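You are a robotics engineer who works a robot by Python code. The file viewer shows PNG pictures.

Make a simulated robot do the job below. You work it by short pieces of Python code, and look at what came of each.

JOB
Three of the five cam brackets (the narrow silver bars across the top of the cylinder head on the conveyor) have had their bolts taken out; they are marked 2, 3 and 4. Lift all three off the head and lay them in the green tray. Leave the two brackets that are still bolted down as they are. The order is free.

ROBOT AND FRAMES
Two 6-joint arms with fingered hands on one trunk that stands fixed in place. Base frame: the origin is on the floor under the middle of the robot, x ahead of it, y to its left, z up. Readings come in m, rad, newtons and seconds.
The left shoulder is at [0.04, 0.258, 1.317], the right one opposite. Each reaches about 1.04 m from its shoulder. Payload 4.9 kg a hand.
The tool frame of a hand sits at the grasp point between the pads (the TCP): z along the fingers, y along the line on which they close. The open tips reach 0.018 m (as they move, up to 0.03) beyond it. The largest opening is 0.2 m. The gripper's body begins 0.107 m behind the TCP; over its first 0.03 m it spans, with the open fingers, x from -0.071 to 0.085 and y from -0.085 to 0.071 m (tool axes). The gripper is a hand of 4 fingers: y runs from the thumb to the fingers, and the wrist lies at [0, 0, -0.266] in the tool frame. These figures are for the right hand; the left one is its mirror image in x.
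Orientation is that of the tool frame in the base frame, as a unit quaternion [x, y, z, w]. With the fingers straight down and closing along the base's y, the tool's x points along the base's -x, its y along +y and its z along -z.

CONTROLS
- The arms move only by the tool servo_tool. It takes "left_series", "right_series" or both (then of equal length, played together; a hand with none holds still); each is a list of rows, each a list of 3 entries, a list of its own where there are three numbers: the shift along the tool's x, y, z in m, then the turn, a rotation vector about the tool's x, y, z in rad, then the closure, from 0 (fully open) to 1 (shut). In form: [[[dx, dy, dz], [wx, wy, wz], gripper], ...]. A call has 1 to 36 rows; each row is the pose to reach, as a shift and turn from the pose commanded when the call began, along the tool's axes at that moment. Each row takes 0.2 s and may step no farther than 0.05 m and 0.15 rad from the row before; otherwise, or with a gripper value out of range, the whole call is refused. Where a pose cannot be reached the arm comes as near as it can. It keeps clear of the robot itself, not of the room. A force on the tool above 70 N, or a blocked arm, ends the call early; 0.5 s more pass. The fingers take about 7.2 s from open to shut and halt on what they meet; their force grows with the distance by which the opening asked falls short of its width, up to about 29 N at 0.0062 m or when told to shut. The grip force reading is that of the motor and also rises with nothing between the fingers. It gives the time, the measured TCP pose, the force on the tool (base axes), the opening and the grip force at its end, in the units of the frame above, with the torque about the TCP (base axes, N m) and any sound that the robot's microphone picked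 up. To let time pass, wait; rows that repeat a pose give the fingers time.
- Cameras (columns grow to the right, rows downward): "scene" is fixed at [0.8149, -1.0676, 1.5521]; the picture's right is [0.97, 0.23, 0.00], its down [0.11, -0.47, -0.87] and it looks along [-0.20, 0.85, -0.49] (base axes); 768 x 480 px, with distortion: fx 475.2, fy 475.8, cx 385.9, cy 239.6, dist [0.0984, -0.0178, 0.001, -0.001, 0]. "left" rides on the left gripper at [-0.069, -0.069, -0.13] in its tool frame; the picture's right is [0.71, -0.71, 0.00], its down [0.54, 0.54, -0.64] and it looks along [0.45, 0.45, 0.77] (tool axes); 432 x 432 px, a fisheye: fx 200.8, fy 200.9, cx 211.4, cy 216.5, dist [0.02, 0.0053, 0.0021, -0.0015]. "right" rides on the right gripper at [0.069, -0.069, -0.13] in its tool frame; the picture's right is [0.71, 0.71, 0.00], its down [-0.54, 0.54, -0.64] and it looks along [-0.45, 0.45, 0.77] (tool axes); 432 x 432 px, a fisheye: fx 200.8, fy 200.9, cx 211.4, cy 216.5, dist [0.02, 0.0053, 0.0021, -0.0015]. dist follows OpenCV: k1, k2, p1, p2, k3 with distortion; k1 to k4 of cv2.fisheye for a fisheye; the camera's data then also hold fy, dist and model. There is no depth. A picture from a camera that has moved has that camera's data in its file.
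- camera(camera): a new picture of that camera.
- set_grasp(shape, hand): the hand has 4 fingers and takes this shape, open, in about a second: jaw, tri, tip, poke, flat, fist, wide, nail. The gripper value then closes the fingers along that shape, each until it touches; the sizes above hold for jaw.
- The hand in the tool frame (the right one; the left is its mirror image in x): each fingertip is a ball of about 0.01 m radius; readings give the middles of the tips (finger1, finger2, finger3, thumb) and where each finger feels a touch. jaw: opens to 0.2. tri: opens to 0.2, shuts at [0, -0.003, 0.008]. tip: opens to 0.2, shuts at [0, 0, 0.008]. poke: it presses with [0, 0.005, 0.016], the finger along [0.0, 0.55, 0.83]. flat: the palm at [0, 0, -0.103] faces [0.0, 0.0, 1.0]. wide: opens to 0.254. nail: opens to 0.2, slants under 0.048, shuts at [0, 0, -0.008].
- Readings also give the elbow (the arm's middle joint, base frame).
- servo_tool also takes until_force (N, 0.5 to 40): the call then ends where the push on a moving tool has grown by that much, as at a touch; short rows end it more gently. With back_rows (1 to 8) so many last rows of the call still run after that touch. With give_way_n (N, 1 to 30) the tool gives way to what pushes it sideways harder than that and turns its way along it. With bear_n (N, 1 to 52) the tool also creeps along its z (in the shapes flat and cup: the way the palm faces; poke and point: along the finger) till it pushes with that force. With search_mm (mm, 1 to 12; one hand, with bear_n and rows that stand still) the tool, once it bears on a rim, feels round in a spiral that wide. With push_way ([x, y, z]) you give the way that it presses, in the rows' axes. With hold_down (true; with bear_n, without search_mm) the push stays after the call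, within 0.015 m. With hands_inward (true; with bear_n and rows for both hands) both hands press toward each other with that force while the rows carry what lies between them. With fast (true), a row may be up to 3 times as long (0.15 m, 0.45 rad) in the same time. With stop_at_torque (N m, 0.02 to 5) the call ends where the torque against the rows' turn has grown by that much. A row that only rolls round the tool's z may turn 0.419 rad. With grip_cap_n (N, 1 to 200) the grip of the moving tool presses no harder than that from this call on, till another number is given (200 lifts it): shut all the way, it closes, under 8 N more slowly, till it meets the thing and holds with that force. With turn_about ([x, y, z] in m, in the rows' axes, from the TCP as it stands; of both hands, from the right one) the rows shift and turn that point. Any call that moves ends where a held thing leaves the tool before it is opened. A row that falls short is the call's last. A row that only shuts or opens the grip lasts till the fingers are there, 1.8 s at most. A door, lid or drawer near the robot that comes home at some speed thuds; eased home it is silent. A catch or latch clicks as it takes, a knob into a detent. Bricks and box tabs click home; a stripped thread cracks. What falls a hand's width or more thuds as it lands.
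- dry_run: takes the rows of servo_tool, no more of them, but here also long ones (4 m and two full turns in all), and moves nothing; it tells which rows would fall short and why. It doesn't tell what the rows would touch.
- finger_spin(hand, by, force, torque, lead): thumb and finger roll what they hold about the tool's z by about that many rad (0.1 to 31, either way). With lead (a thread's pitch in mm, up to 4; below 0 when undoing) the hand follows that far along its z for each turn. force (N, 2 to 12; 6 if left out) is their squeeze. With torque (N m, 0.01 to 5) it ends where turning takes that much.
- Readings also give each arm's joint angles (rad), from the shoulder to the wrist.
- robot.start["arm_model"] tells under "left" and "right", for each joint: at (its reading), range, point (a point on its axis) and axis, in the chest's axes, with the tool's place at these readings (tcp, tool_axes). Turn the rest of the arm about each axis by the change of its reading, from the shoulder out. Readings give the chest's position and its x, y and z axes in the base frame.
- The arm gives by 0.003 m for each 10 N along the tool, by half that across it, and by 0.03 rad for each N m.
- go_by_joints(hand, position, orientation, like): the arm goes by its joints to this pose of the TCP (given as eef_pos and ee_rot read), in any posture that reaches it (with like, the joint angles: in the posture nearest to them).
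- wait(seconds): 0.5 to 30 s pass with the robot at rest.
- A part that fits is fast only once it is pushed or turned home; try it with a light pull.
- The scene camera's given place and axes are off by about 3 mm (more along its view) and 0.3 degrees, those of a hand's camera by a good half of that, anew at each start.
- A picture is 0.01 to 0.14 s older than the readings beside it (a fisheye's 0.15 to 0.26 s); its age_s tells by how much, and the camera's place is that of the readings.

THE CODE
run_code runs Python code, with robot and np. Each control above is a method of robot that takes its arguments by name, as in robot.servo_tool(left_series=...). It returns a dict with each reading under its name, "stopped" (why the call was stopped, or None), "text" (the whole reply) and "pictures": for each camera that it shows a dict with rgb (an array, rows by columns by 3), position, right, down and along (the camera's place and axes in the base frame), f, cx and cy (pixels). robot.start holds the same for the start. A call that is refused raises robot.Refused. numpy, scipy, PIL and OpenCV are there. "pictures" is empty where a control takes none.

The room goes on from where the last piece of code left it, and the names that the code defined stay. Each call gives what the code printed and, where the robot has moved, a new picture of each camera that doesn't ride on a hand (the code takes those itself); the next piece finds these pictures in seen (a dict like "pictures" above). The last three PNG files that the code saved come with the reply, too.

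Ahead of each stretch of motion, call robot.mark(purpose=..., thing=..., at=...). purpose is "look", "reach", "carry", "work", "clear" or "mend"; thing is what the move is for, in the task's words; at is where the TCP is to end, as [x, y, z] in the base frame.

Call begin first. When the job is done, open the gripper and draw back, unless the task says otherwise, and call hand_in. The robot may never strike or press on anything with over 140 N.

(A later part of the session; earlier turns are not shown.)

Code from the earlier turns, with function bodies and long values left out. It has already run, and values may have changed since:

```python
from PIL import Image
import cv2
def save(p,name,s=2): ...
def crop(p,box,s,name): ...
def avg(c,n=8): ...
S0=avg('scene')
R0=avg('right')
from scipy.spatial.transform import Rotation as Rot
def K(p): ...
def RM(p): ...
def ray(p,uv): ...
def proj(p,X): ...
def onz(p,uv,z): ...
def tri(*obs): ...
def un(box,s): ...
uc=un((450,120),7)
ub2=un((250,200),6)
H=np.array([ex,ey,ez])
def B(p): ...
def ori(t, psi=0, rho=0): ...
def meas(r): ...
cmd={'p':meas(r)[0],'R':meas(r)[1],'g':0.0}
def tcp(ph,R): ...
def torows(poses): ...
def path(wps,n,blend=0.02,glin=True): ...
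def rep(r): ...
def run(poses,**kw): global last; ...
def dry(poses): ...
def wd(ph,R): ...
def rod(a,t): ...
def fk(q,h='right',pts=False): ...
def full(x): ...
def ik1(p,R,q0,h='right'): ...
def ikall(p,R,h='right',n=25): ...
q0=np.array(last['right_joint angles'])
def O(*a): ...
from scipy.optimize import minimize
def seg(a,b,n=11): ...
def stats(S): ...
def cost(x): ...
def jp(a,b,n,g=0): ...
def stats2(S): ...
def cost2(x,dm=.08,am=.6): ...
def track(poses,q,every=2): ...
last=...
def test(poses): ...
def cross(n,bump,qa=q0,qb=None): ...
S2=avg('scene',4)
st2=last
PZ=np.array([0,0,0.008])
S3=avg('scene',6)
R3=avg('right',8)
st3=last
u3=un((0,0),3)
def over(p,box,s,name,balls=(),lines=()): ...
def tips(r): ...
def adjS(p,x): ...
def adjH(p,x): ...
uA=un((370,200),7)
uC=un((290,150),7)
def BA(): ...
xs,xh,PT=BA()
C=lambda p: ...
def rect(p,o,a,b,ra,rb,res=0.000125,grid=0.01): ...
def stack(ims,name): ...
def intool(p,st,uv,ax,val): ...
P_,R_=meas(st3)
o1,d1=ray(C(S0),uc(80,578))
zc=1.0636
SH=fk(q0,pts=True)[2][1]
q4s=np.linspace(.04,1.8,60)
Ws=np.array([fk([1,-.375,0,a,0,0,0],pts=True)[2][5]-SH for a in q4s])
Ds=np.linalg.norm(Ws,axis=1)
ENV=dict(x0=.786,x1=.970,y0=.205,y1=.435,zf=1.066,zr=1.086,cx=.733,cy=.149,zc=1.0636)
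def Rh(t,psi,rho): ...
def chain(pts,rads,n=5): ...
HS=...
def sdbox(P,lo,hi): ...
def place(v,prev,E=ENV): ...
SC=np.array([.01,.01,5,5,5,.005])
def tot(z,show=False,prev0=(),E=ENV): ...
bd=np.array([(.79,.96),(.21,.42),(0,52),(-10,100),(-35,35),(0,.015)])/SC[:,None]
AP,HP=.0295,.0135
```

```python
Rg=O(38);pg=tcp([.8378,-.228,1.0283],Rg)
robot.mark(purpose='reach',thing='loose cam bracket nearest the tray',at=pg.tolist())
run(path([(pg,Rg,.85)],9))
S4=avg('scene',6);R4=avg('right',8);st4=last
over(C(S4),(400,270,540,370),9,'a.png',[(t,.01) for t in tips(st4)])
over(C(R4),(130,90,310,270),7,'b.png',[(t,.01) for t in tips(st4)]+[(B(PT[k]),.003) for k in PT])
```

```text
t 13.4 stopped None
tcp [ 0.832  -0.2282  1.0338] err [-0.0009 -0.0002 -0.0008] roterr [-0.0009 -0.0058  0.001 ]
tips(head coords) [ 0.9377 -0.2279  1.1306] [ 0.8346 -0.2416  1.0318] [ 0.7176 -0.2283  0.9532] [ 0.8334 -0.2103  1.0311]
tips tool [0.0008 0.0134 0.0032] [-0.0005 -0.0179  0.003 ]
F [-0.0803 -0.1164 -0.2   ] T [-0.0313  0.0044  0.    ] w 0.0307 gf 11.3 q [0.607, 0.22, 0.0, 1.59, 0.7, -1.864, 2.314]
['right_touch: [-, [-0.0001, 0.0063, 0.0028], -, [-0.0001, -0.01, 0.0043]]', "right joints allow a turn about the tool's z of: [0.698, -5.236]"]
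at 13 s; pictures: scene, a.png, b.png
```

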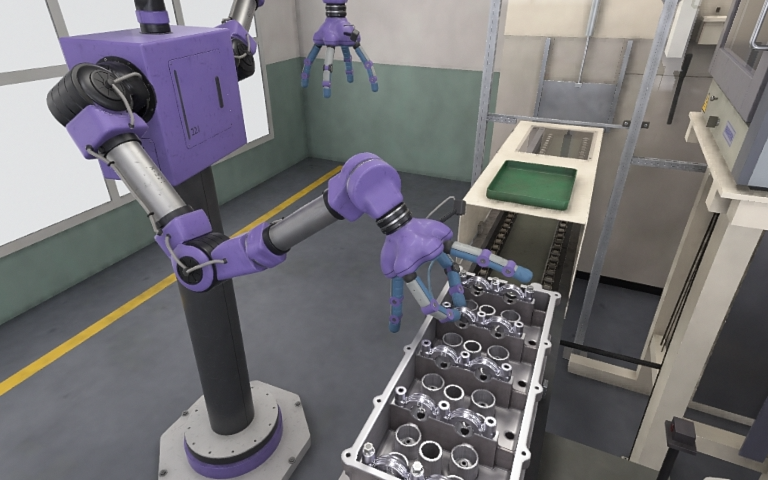

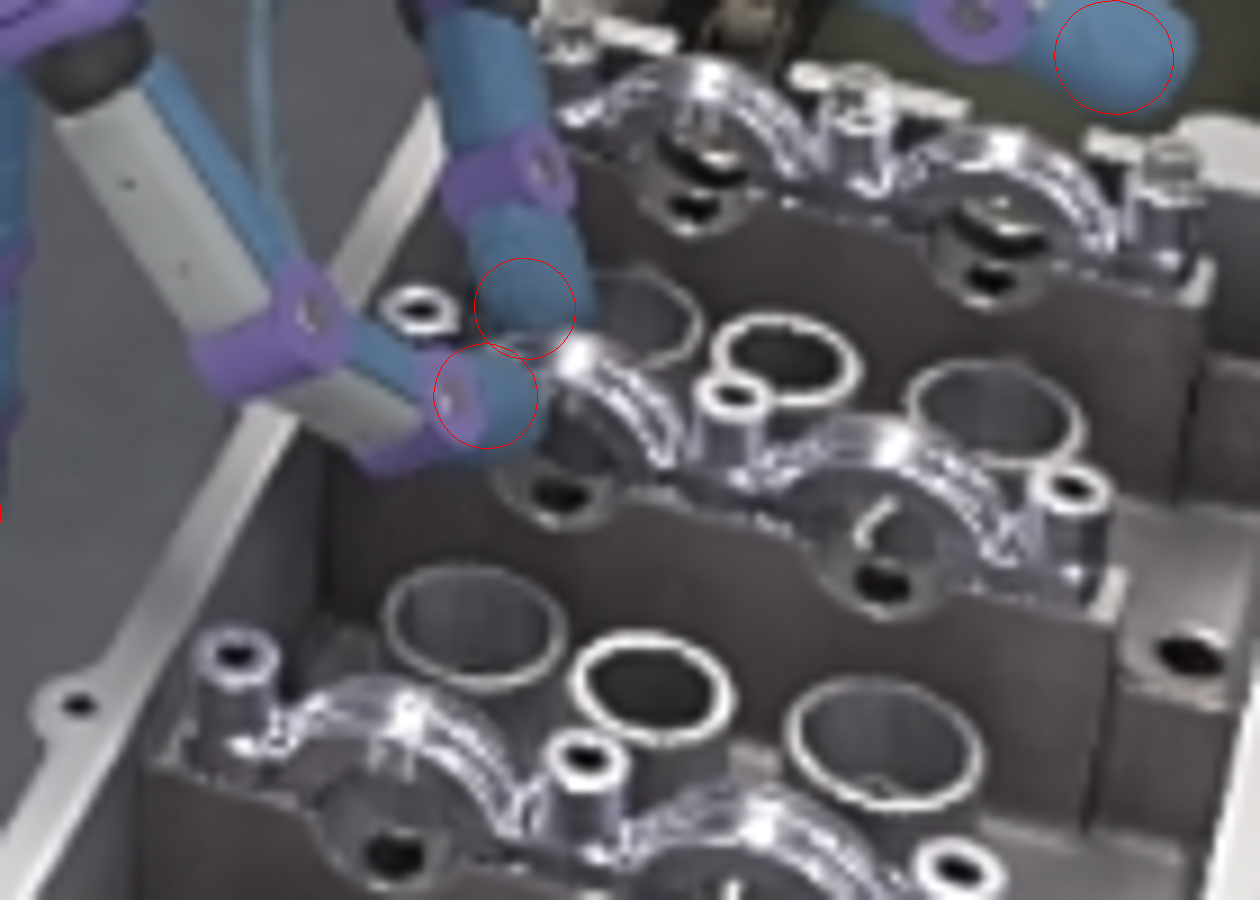

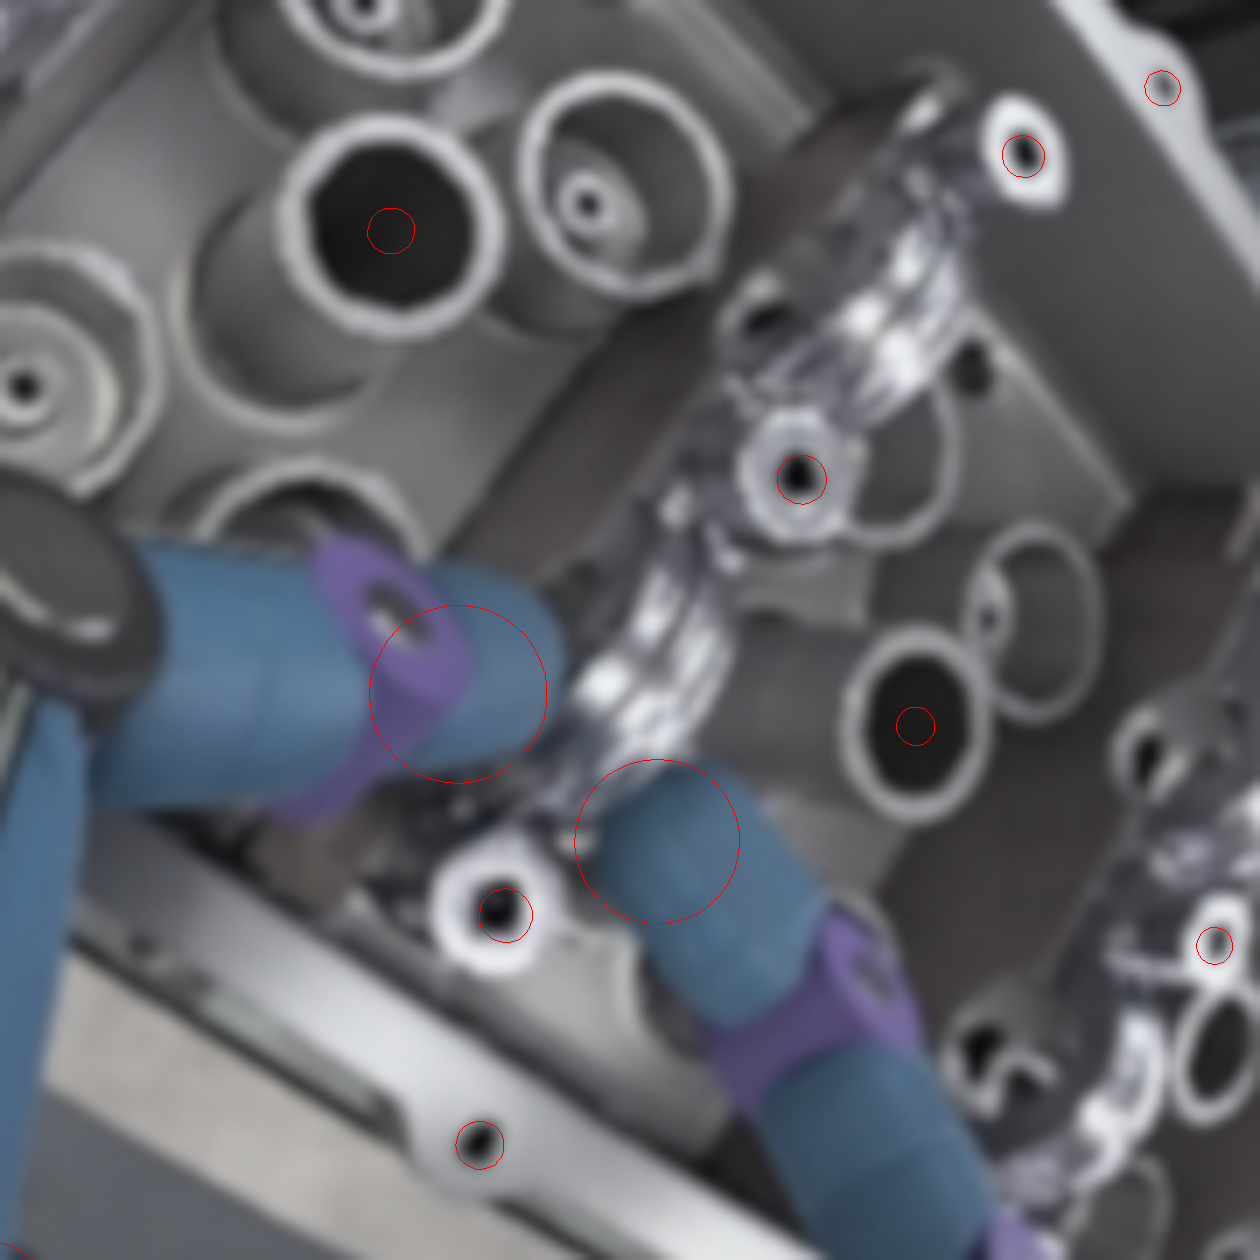

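```python
for i in range(3):
    r=robot.camera(camera='right');print(r.get('right_touch'),r.get('right_fingertips'),r.get('right_grip_width'),r.get('right_finger_force'))
print(r['text'])
uE=un((400,270),9);uF=un((130,90),7);P_,R_=meas(st4)
for n,a,b in [('f2 tip',(495,404),(680,843)),('th tip',(540,315),(478,668)),('f2 d',(452,402),(877,975)),('th d',(546,170),(395,615))]:
    X,e=tri((C(S4),uE(*a)),(C(R4),uF(*b)));print(n,H@X,R_.T@(X-P_),e[0])
print('f2 k',intool(S4,st4,uE(313,312),0,.011))
save(R4,'b.png',3);crop(S4,(370,210,500,350),8,'a.png')
```

```text
None None None None
None None None None
None None None None
taken
f2 tip [ 0.8366 -0.2439  1.0323] [0.0027 0.0158 0.0041] 0.00046879091581680045
th tip [ 0.8369 -0.2105  1.0308] [ 0.0021 -0.0176  0.0054] 0.0003268284897945071
f2 d [ 0.8351 -0.2676  1.049 ] [ 0.0118  0.0395 -0.01  ] 0.0005274902071976448
th d [ 0.8311 -0.1931  1.0532] [ 0.0114 -0.035  -0.0157] 7.198938748667116e-05
f2 k [ 0.011   0.0595 -0.0456]
at 13 s; pictures: b.png, a.png
```

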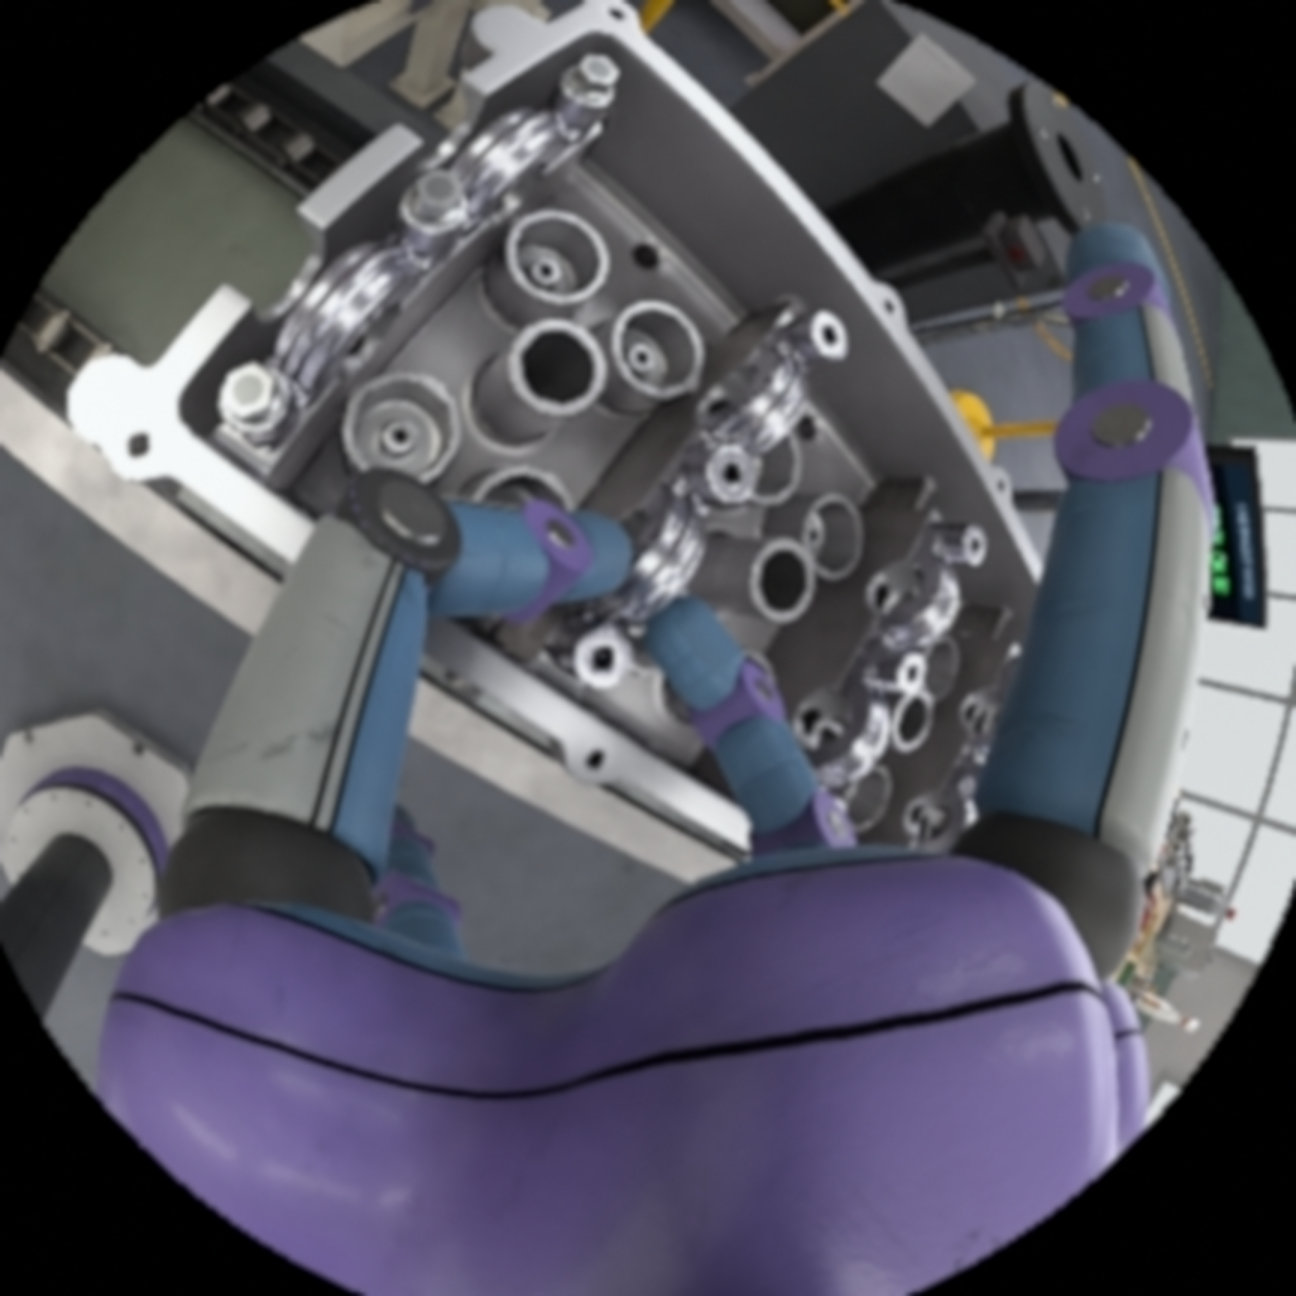

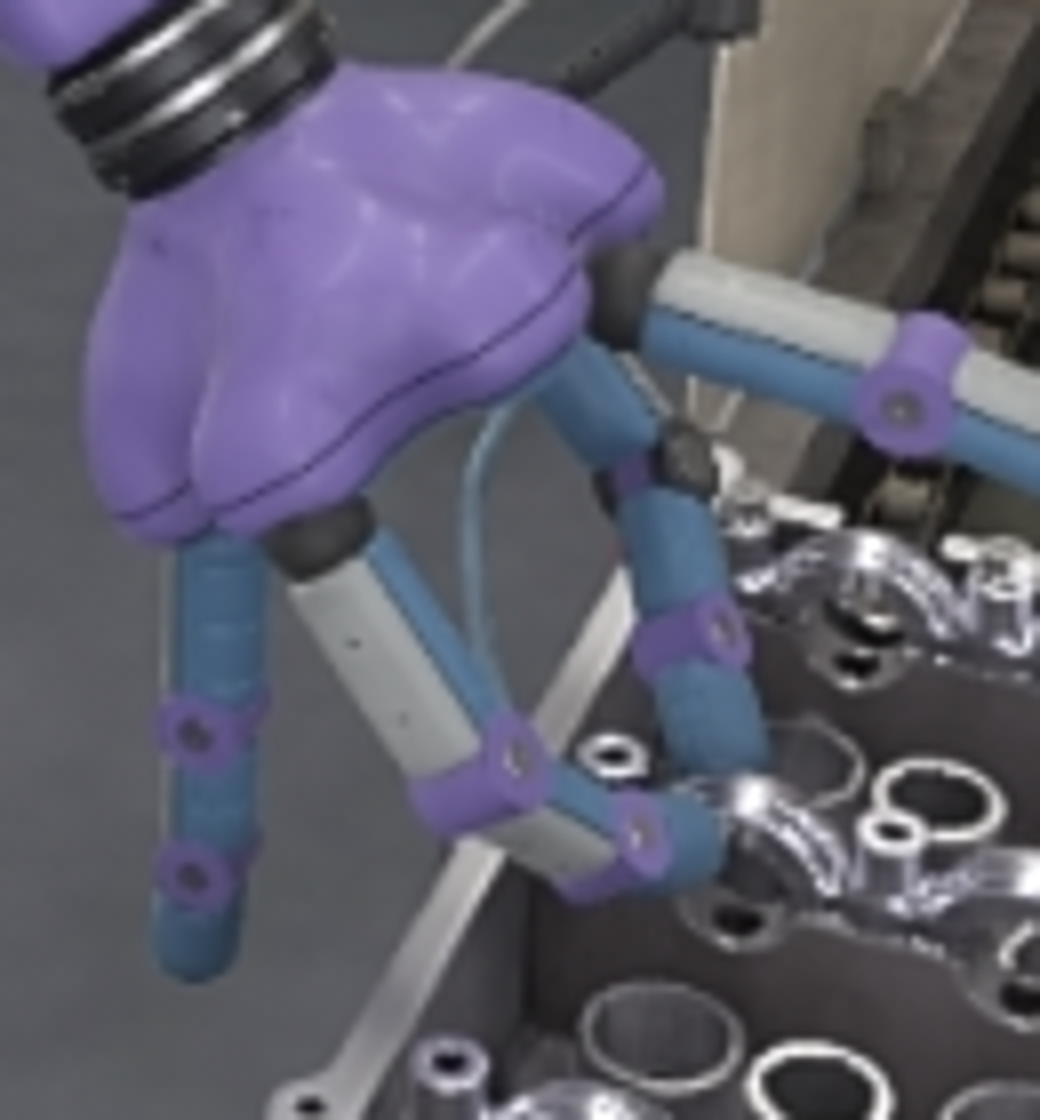

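```python
def hold(g,n=1): return [(cmd['p'],cmd['R'],g)]*n
run(hold(1.0,2),grip_cap_n=22)
```

```text
t 14.3 stopped None
tcp [ 0.8319 -0.2282  1.0338] err [-0.001  -0.0002 -0.0008] roterr [-0.0009 -0.0058  0.001 ]
tips(head coords) [ 0.9288 -0.2282  1.1029] [ 0.8335 -0.2414  1.0323] [ 0.7383 -0.2283  0.9554] [ 0.8341 -0.2112  1.0307]
tips tool [0.0004 0.0132 0.0022] [-0.0001 -0.017   0.0038]
F [0.7508 0.3411 0.6   ] T [0.0062 0.0215 0.    ] w 0.0277 gf 21.2 q [0.607, 0.22, 0.0, 1.59, 0.702, -1.864, 2.316]
['right_mean force: [-0.07, -0.08, 0.08]', 'right_touch: [-, [0.0004, 0.0061, 0.0032], -, [0.0002, -0.0096, 0.0038]]', "right joints allow a turn about the tool's z of: [0.698, -5.236]"]
at 14 s; pictures: scene
```

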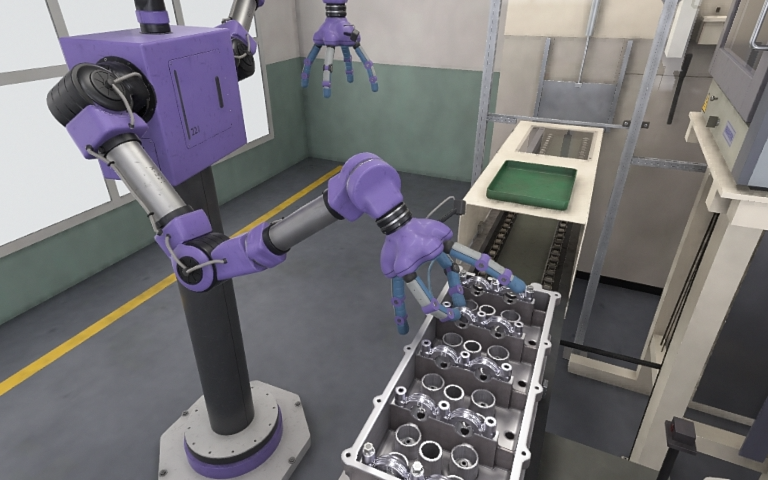

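```python
print(last['text'][last['text'].find('right_eef'):])
print(st4['right_fingertips'],st3['right_fingertips'])
S5=avg('scene',2);R5=avg('right',2)
save(R5,'b.png',2);crop(S5,(370,210,550,370),7,'a.png')
```

```text
right_eef_pos: [0.777, -0.3746, 1.0338]
right_ee_rot: [0.941, -0.085, 0.327, 0.03]
right_ft_force: [0.8, 0.2, 0.6]
right_mean force: [-0.07, -0.08, 0.08]
right_torque: [0.01, 0.02, 0.0]
right_grip_width: 0.0277
right_finger_force: 21.2
right_shape: tip
right_fingertips: [[0.1189, 0.0002, 0.0059], [0.0004, 0.0132, 0.0022], [-0.122, 0.0, 0.0035], [-0.0001, -0.017, 0.0038]]
right_touch: [-, [0.0004, 0.0061, 0.0032], -, [0.0002, -0.0096, 0.0038]]
right_joint angles: [0.607, 0.22, 0.0, 1.59, 0.702, -1.864, 2.316]
right_elbow: [0.2746, -0.3395, 1.0363]
right joints allow a turn about the tool's z of: [0.698, -5.236]
chest position: [0.0005, -0.0011, 1.3178]
chest axes: [[1.0, 0.0, 0.0], [0.0, 1.0, 0.0], [0.0, 0.0, 1.0]]
[[0.143, -0.0001, -0.0103], [0.0008, 0.0134, 0.0032], [-0.1397, -0.0001, -0.0077], [-0.0005, -0.0179, 0.003]] [[0.1459, -0.0001, -0.0134], [0.0, 0.0332, 0.0081], [-0.145, -0.0001, -0.0133], [-0.0008, -0.0337, 0.0081]]
at 14 s; pictures: b.png, a.png
```

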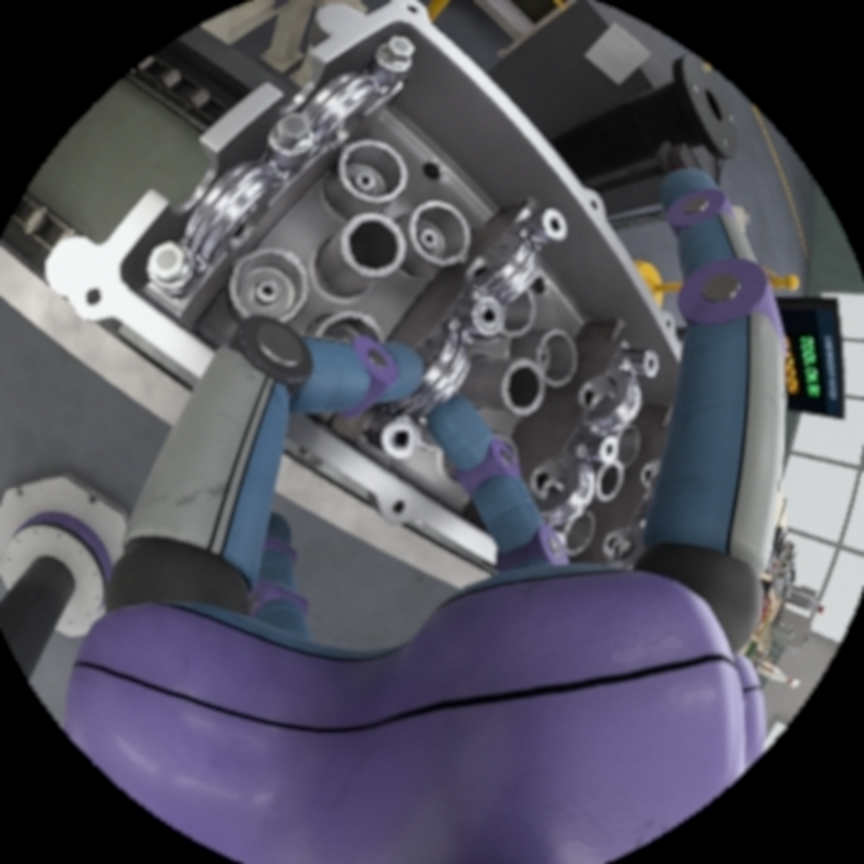

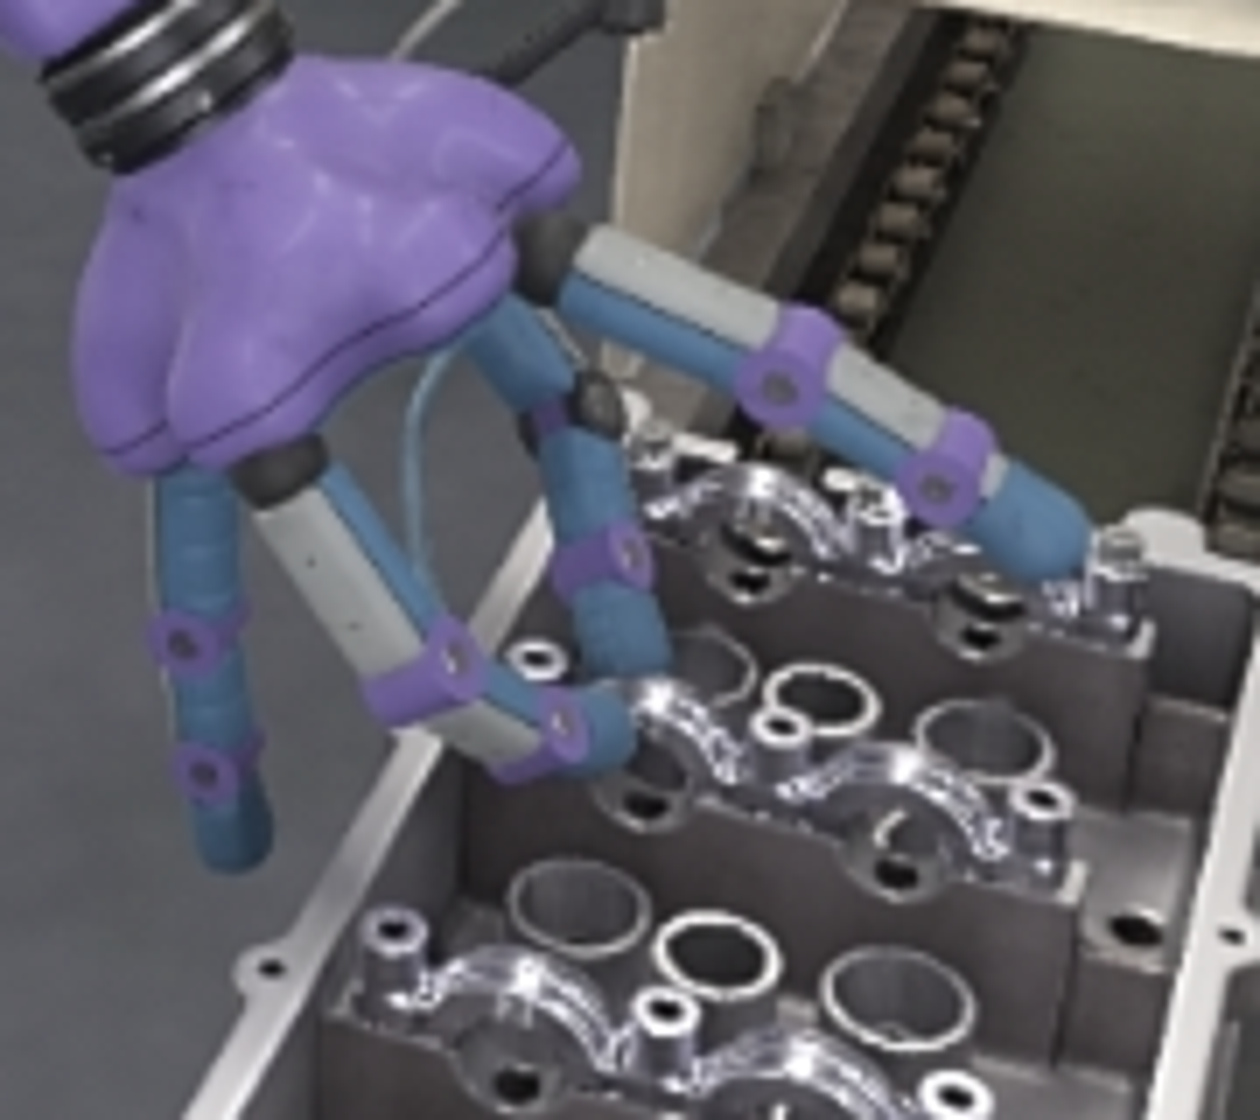

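```python
r=robot.wait(seconds=0.5);rep(r);print(r['right_fingertips'])
```

```text
t 14.8 stopped None
tcp [ 0.8319 -0.2282  1.034 ] err [-0.001  -0.0002 -0.0006] roterr [-0.0009 -0.0058  0.001 ]
tips(head coords) [ 0.9256 -0.2279  1.1011] [ 0.8335 -0.2414  1.0325] [ 0.743  -0.2285  0.9571] [ 0.8352 -0.211   1.0302]
tips tool [0.0004 0.0132 0.0022] [ 0.0003 -0.0172  0.0051]
F [-0.6804  0.3835  0.2   ] T [0.008  0.0116 0.02  ] w 0.027 gf 22.0 q [0.607, 0.22, 0.0, 1.59, 0.702, -1.864, 2.316]
['right_mean force: [-0.66, 0.24, -0.19]', 'right_touch: [-, [-0.0002, 0.0061, 0.0022], -, [0.0003, -0.0109, 0.0044]]']
[[0.1151, -0.0001, 0.0055], [0.0004, 0.0132, 0.0022], [-0.1174, 0.0002, 0.0052], [0.0003, -0.0172, 0.0051]]
at 15 s; pictures: scene
```

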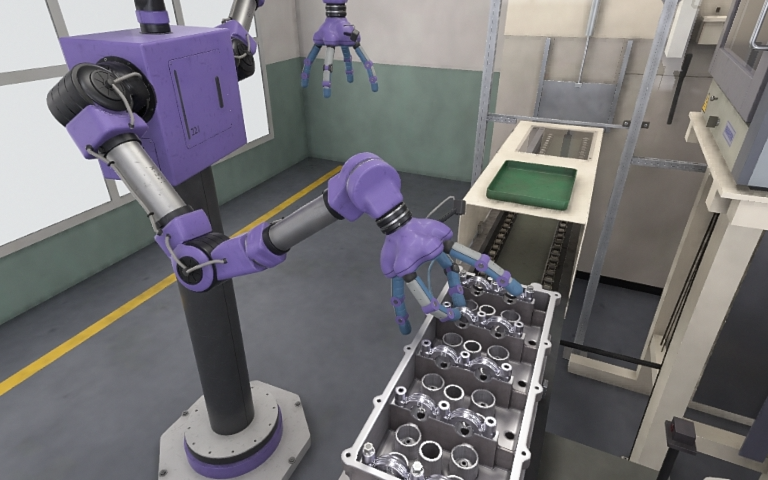

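```python
robot.mark(purpose='carry',thing='first loose cam bracket to the green tray',at=B([.83,.30,1.09]).tolist())
run([(cmd['p']+[0,0,d],cmd['R'],1.0) for d in (.002,.005,.009,.014,.019,.023,.025)],until_force=30)
print(last['right_fingertips'])
S6=avg('scene',3);R6=avg('right',4);st6=last
save(R6,'b.png',3);crop(S6,(370,210,550,370),7,'a.png')
```

```text
t 16.5 stopped None
tcp [ 0.8349 -0.2268  1.0612] err [0.002  0.0012 0.0016] roterr [ 0.0008 -0.0037  0.0016]
tips(head coords) [ 0.9287 -0.2266  1.1281] [ 0.8366 -0.24    1.0597] [ 0.7472 -0.2267  0.9847] [ 0.8382 -0.2096  1.0574]
tips tool [0.0004 0.0132 0.0022] [ 0.0003 -0.0172  0.0051]
F [-0.7327 -0.4395 -0.5   ] T [-0.0243  0.0769 -0.02  ] w 0.0264 gf 22.1 q [0.651, 0.218, 0.0, 1.592, 0.731, -1.93, 2.344]
['right_touch: [-, [-0.0001, 0.0062, 0.0035], -, [0.0001, -0.0099, 0.0036]]', "right joints allow a turn about the tool's z of: [0.524, -5.236]"]
[[0.1151, -0.0001, 0.0055], [0.0004, 0.0132, 0.0022], [-0.1162, -0.0002, 0.0059], [0.0003, -0.0172, 0.0051]]
at 17 s; pictures: scene, b.png, a.png
```

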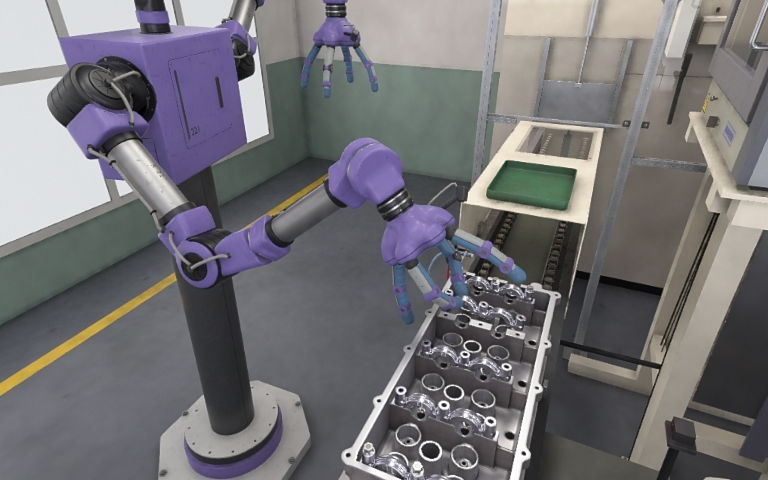

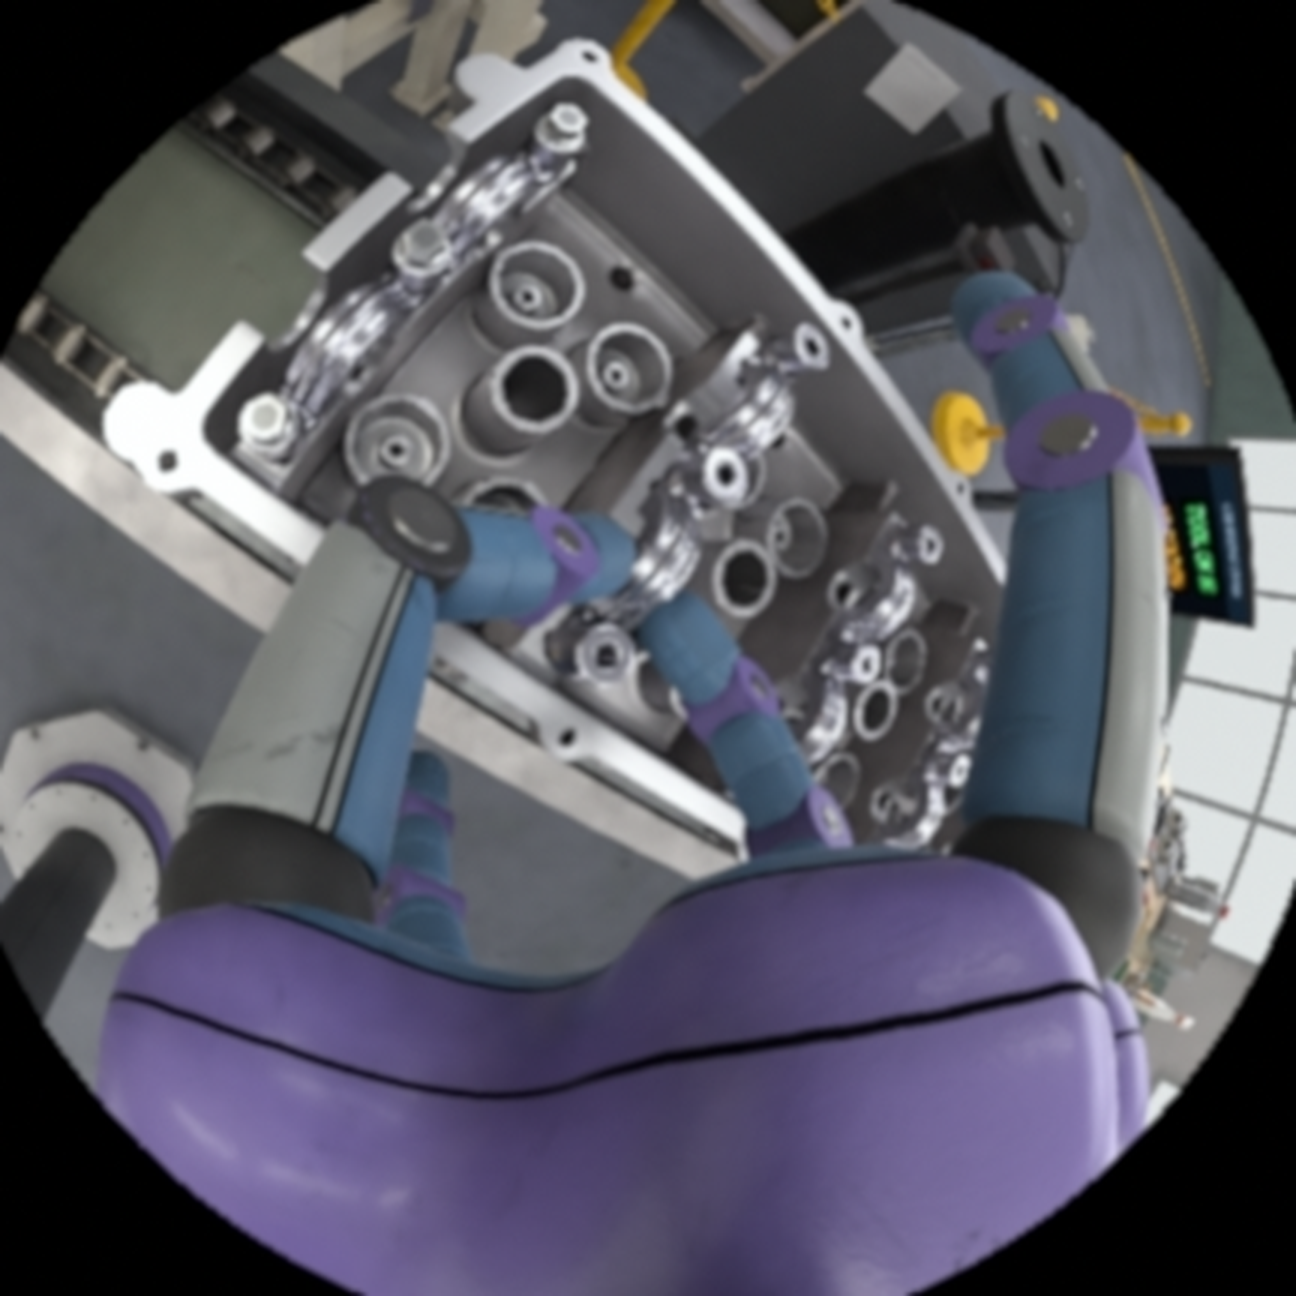

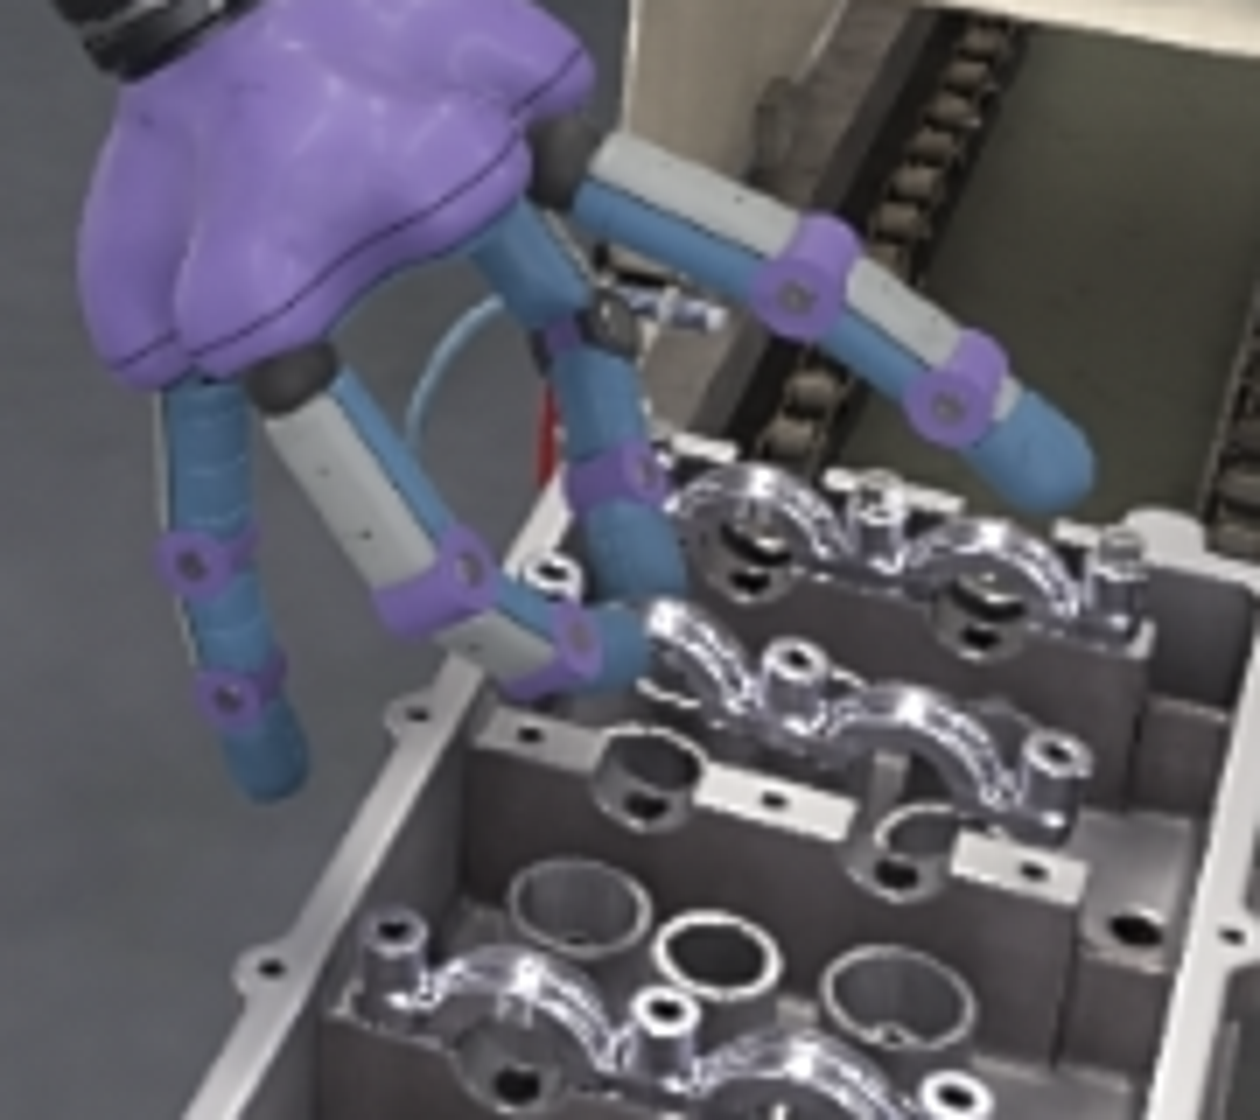

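```python
uG=un((370,210),7)
def barpose(S,R,st,prs):
    P_,R_=meas(st);X=[tri((C(S),a),(C(R),b)) for a,b in prs];print([round(x[1][0],4) for x in X]);X=np.array([x[0] for x in X])
    d=H@(X[-1]-X[0]);print('holes',X@H.T,'len',np.linalg.norm(d),'pitch',np.degrees(np.arcsin(d[2]/np.linalg.norm(d))),'yaw',np.degrees(np.arctan2(d[1],d[0])))
    T=(X-P_)@R_;print('tool',T);return T
T1=barpose(S6,R6,st6,[(uG(552,571),u3(605,655)),(uG(795,659),u3(724,473)),(uG(1057,753),u3(811,346))])
r=robot.wait(seconds=1.0);rep(r)
R7=avg('right',4)
stack([Image.fromarray(np.concatenate([p['rgb'][95:240,170:295] for p in (R6,R7)],1)).resize((1500,870),Image.BICUBIC)],'a.png')
g=lambda p:cv2.cvtColor(p['rgb'][105:127,261:281],cv2.COLOR_RGB2GRAY).astype(np.float32)
print(cv2.phaseCorrelate(g(R6),g(R7)))
```

```text
[0.0003, 0.0005, 0.0001]
holes [[ 0.8183 -0.2253  1.0641]
 [ 0.8812 -0.2269  1.0578]
 [ 0.9444 -0.2291  1.0516]] len 0.12680647102801643 pitch -5.690322818447706 yaw -1.750641303977177
tool [[-0.0112 -0.0016 -0.0125]
 [ 0.0343  0.0002  0.0314]
 [ 0.0801  0.0025  0.0753]]
t 17.5 stopped None
tcp [ 0.8349 -0.2269  1.0611] err [0.002  0.0011 0.0015] roterr [ 0.0008 -0.0037  0.0016]
tips(head coords) [ 0.9287 -0.2267  1.128 ] [ 0.8366 -0.2401  1.0596] [ 0.7472 -0.2268  0.9846] [ 0.8382 -0.2097  1.0573]
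tips tool [0.0004 0.0132 0.0022] [ 0.0003 -0.0172  0.0051]
F [ 0.5179  0.5017 -1.2   ] T [ 0.0241  0.0349 -0.02  ] w 0.0264 gf 22.1 q [0.651, 0.218, 0.0, 1.592, 0.731, -1.93, 2.342]
['right_mean force: [0.11, -0.11, -0.72]', 'right_touch: [-, [-0.0004, 0.0057, 0.003], -, [0.0, -0.01, 0.0037]]']
((-0.06874972361310583, 0.07269140682401165), 0.951584537823995)
at 18 s; pictures: scene, a.png
```

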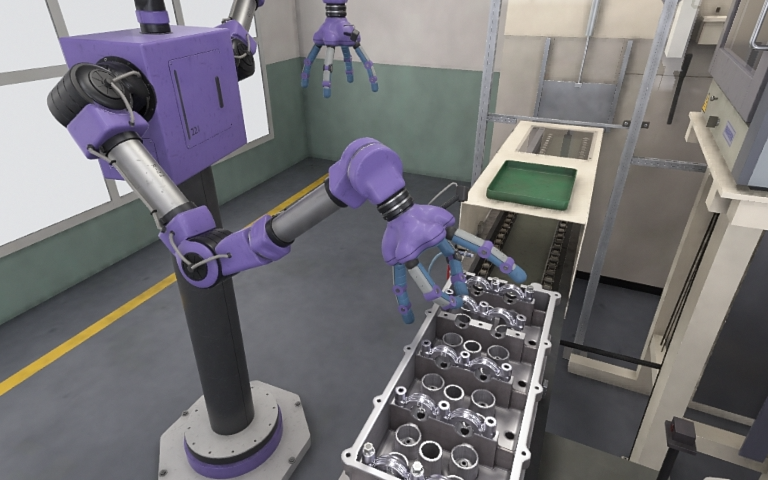

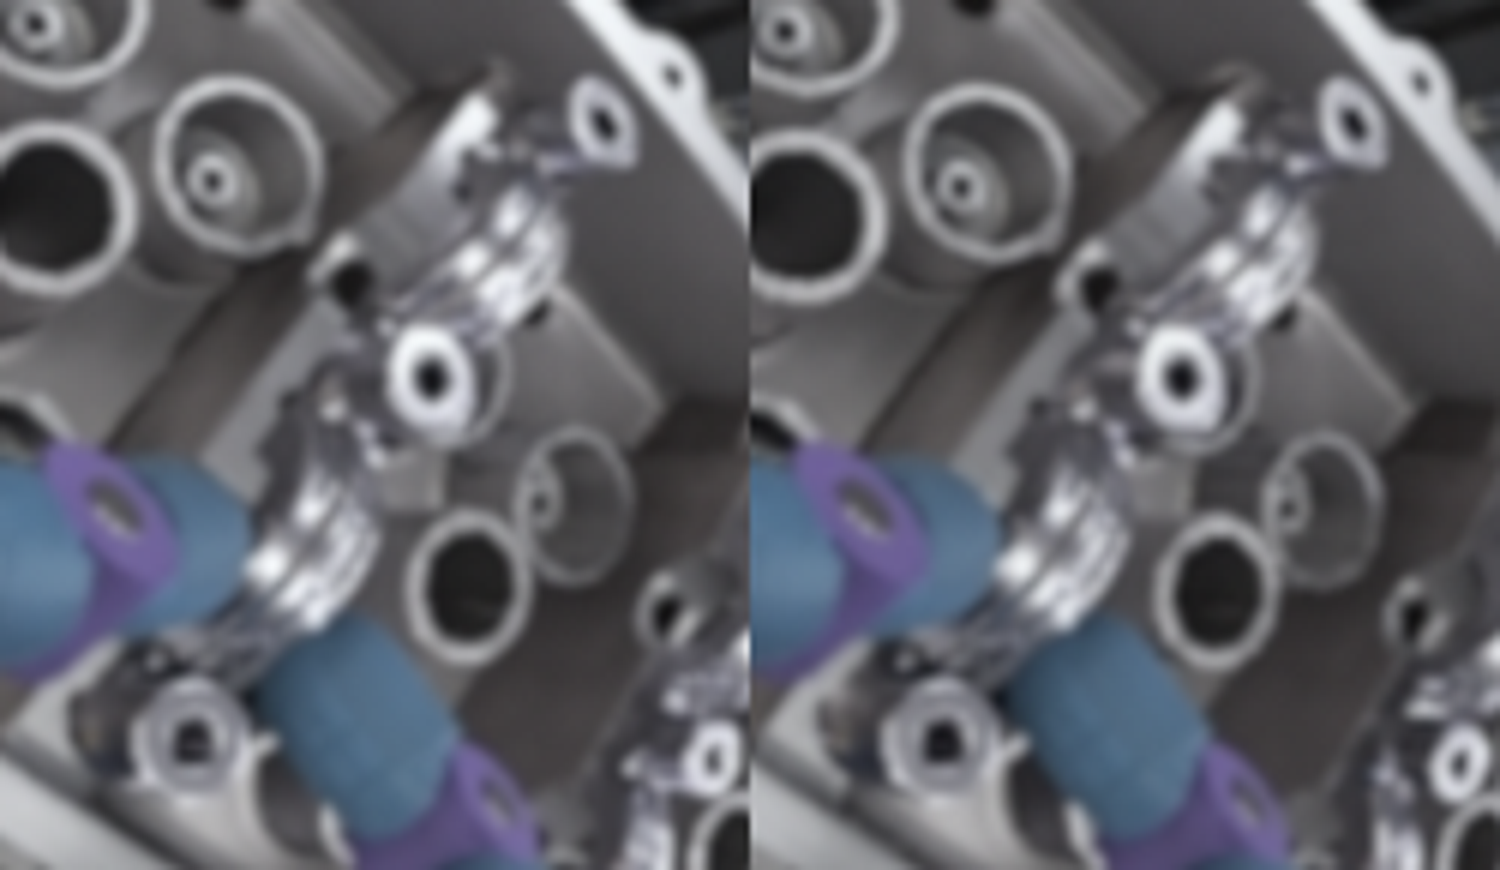

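```python
print(intool(S6,st6,uG(190,565),1,.012),intool(S6,st6,uG(226,698),1,.012))
PZ=np.array([0,-.002,.0035])
def mkHS(curl):
    a=np.array([(-.057,0,-.107),(-.101,0,-.064),(-.128,0,-.033),(-.144,0,-.012)]);b=np.array([(-.057,0,-.107),(-.093,0,-.057),(-.110,0,-.020),(-.116,0,.006)])
    return np.concatenate([chain([(0,.055,-.107),(0,.062,-.045),(0,.043,-.009),(0,.019,.005)],[.012,.013,.012,.010]),chain([(0,-.055,-.107),(0,-.065,-.047),(0,-.038,-.015),(0,-.022,.006)],[.012,.013,.012,.010]),
 chain(a+(b-a)*curl,[.013,.013,.012,.011]),np.array([[.055*np.cos(a),.055*np.sin(a),-.122,.018] for a in np.arange(8)*np.pi/4])])
def place(v,prev,E,tb=None,AP=.026,HP=.016):
    # v: pinch x,y, lean t, yaw, roll, pitch of the bar (far end down, deg); tb: lean at which the held bar is level
    x,y,t,psi,rho,pit=v
    if tb is not None: pit=tb-t
    Rb,Rt_=Rh(t,psi,rho);Rb=Rb@Rot.from_rotvec([0,np.radians(pit),0]).as_matrix()
    cor=np.array([[a,b,c] for a in(-AP+.002,.141-AP) for b in(-.008,.008) for c in(-HP,.022-HP)])@Rb.T
    P=np.array([x,y,E['zf']-cor[:,2].min()]);cor=cor+P;h=abs(cor[:4,2].min()-cor[4:,2].min())
    S=(HS[:,:3]-PZ)@Rt_.T+P;r=HS[:,3];A=np.array
    cl={'cover':min((sdbox(S[30:],A([E['cx'],E['cy'],E['zc']-.01]),A([1.02,1,E['zc']]))-r[30:]).min(),(sdbox(S[30:],A([E['cx'],E['cy'],.8]),A([E['cx']+.01,1,E['zc']]))-r[30:]).min())-.002,
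        'wallx':(sdbox(S,A([E['x0']-.004,E['y0']-.004,1]),A([E['x0'],E['y1'],E['zr']]))-r).min(),
        'wally':(sdbox(S,A([E['x0']-.004,E['y0']-.004,1]),A([E['x1'],E['y0'],E['zr']]))-r).min(),
        'wallX':(sdbox(S,A([E['x1'],E['y0'],1]),A([E['x1']+.004,E['y1'],E['zr']]))-r).min(),
        'floor':(S[:30,2]-r[:30]).min()-E['zf']+.004,
        'in':min(cor[:,0].min()-E['x0'],E['x1']-cor[:,0].max(),cor[:,1].min()-E['y0'])-.001}
    for i,(c,Rp) in enumerate(prev):
        lo,hi=A([0,-.008,0]),A([.143,.008,.022])
        line=np.concatenate([np.linspace(cor[k],cor[k+4],12) for k in range(4)]);line[:,2]=E['zf']+.011
        cl['b%d'%i]=min((sdbox((S-c)@Rp,lo,hi)-r).min(),sdbox((line-c)@Rp,lo,hi).min()-.004)
    W=H.T@(P-Rt_@(PZ+[0,0,.266]))-SH;D=np.linalg.norm(W)
    reach=min(.765-D,np.interp(-D,-Ds[8:],Ws[8:,1])-W[1])
    c=P+Rb@[-AP,0,-HP];c[2]=E['zf']
    return cl,reach,(c,Rh(0,psi,0)[0]),P,h
SC=np.array([.01,.01,5,5,5,3])
def tot(z,show=False,prev0=(),tb=43.7):
    prev=list(prev0);J=0
    for i,v in enumerate(z.reshape(-1,6)*SC):
        cl,re,b,P,h=place(v,prev,ENV,tb if i==0 else None);prev.append(b)
        J+=(v[4]/20)**2+(h/.008)**2+.1*((v[2]-38)/10)**2+sum((max(0,.005-c)/.001)**2 for c in cl.values())+(max(0,-re)/.0005)**2
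        if show: print(v.round(3),'z',P[2].round(4),'h',round(h,4),{k:round(float(c),4) for k,c in cl.items()},round(re,4))
    return J
bd=np.array([(.79,.96),(.21,.42),(0,52),(-10,100),(-35,35),(0,10)])/SC[:,None]
def opt(z0,**kw):
    s=minimize(lambda z:tot(z,**kw),(np.array(z0)/SC).ravel(),bounds=np.tile(bd,(len(z0),1)),method='L-BFGS-B',options={'maxiter':200,'maxfun':5000});print(s.fun);tot(s.x,True,**kw);return s.x.reshape(-1,6)*SC
for curl in (1,.2):
  HS=mkHS(curl);print('curl',curl)
  for z0 in ([[.915,.24,42,70,-25,0],[.875,.25,38,75,-20,2],[.83,.25,30,70,0,2]],[[.82,.32,38,30,25,0],[.82,.28,30,30,15,2],[.88,.24,36,60,-20,2]]): opt(z0)
```

```text
[-0.0944  0.012  -0.0572] [-0.1102  0.012  -0.0193]
curl 1
16.048355514109087
[  0.914   0.237  39.67   76.795 -32.128   0.   ] z 1.0906 h 0.0083 {'cover': 0.003, 'wallx': 0.0323, 'wally': 0.0048, 'wallX': 0.0298, 'floor': 0.0063, 'in': 0.0032} 0.0
[  0.878   0.237  33.733  79.874 -23.617   1.563] z 1.0867 h 0.0035 {'cover': 0.0046, 'wallx': 0.0063, 'wally': 0.0094, 'wallX': 0.0517, 'floor': 0.0048, 'in': 0.0046, 'b0': 0.005} -0.0
[  0.837   0.236  33.216  82.617 -13.132   3.703] z 1.0906 h 0.0087 {'cover': 0.0042, 'wallx': 0.0046, 'wally': 0.016, 'wallX': 0.0836, 'floor': 0.012, 'in': 0.0042, 'b0': 0.0274, 'b1': 0.0049} -0.0
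30.599378538505377
[ 0.82   0.328 32.226 23.159 35.     0.   ] z 1.1022 h 0.0227 {'cover': 0.0031, 'wallx': 0.0281, 'wally': 0.0294, 'wallX': 0.1276, 'floor': 0.011, 'in': 0.0031} -0.0001
[ 0.82   0.3   27.667 20.391 31.486  5.368] z 1.0929 h 0.0111 {'cover': 0.0047, 'wallx': 0.0227, 'wally': 0.005, 'wallX': 0.128, 'floor': 0.0049, 'in': 0.0044, 'b0': 0.0047} 0.0
[  0.91    0.238  32.088  71.233 -34.617   3.688] z 1.0898 h 0.0074 {'cover': 0.004, 'wallx': 0.0261, 'wally': 0.0175, 'wallX': 0.0346, 'floor': 0.0047, 'in': 0.0036, 'b0': 0.0234, 'b1': 0.0046} -0.0
curl 0.2
4.97158919546165
[  0.909   0.239  41.811  69.625 -26.01    0.   ] z 1.0873 h 0.0041 {'cover': 0.0104, 'wallx': 0.0288, 'wally': 0.014, 'wallX': 0.0292, 'floor': 0.0048, 'in': 0.0049} -0.0
[  0.878   0.251  33.523  77.2   -25.487   2.181] z 1.0878 h 0.0048 {'cover': 0.0049, 'wallx': 0.0053, 'wally': 0.0247, 'wallX': 0.0535, 'floor': 0.0053, 'in': 0.0181, 'b0': 0.0049} -0.0
[ 0.829  0.237 31.373 64.233 -2.797  3.079] z 1.0885 h 0.0075 {'cover': 0.0094, 'wallx': 0.0049, 'wally': 0.0049, 'wallX': 0.0921, 'floor': 0.0134, 'in': 0.0051, 'b0': 0.0232, 'b1': 0.0049} 0.0001
5.50204744674846
[ 0.821  0.323 38.656 32.665 29.5    0.   ] z 1.0926 h 0.0106 {'cover': 0.0049, 'wallx': 0.0198, 'wally': 0.0231, 'wallX': 0.1202, 'floor': 0.0049, 'in': 0.0049} -0.0
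[ 0.819  0.277 30.154 33.194 15.296  1.207] z 1.0859 h 0.0028 {'cover': 0.0049, 'wallx': 0.0099, 'wally': 0.005, 'wallX': 0.1192, 'floor': 0.0071, 'in': 0.0049, 'b0': 0.005} -0.0
[  0.884   0.238  36.727  61.078 -16.687   0.551] z 1.0847 h 0.0013 {'cover': 0.0049, 'wallx': 0.0152, 'wally': 0.0087, 'wallX': 0.0463, 'floor': 0.005, 'in': 0.0049, 'b0': 0.0378, 'b1': 0.005} -0.0
at 18 s; pictures: none, as the robot has not moved
```

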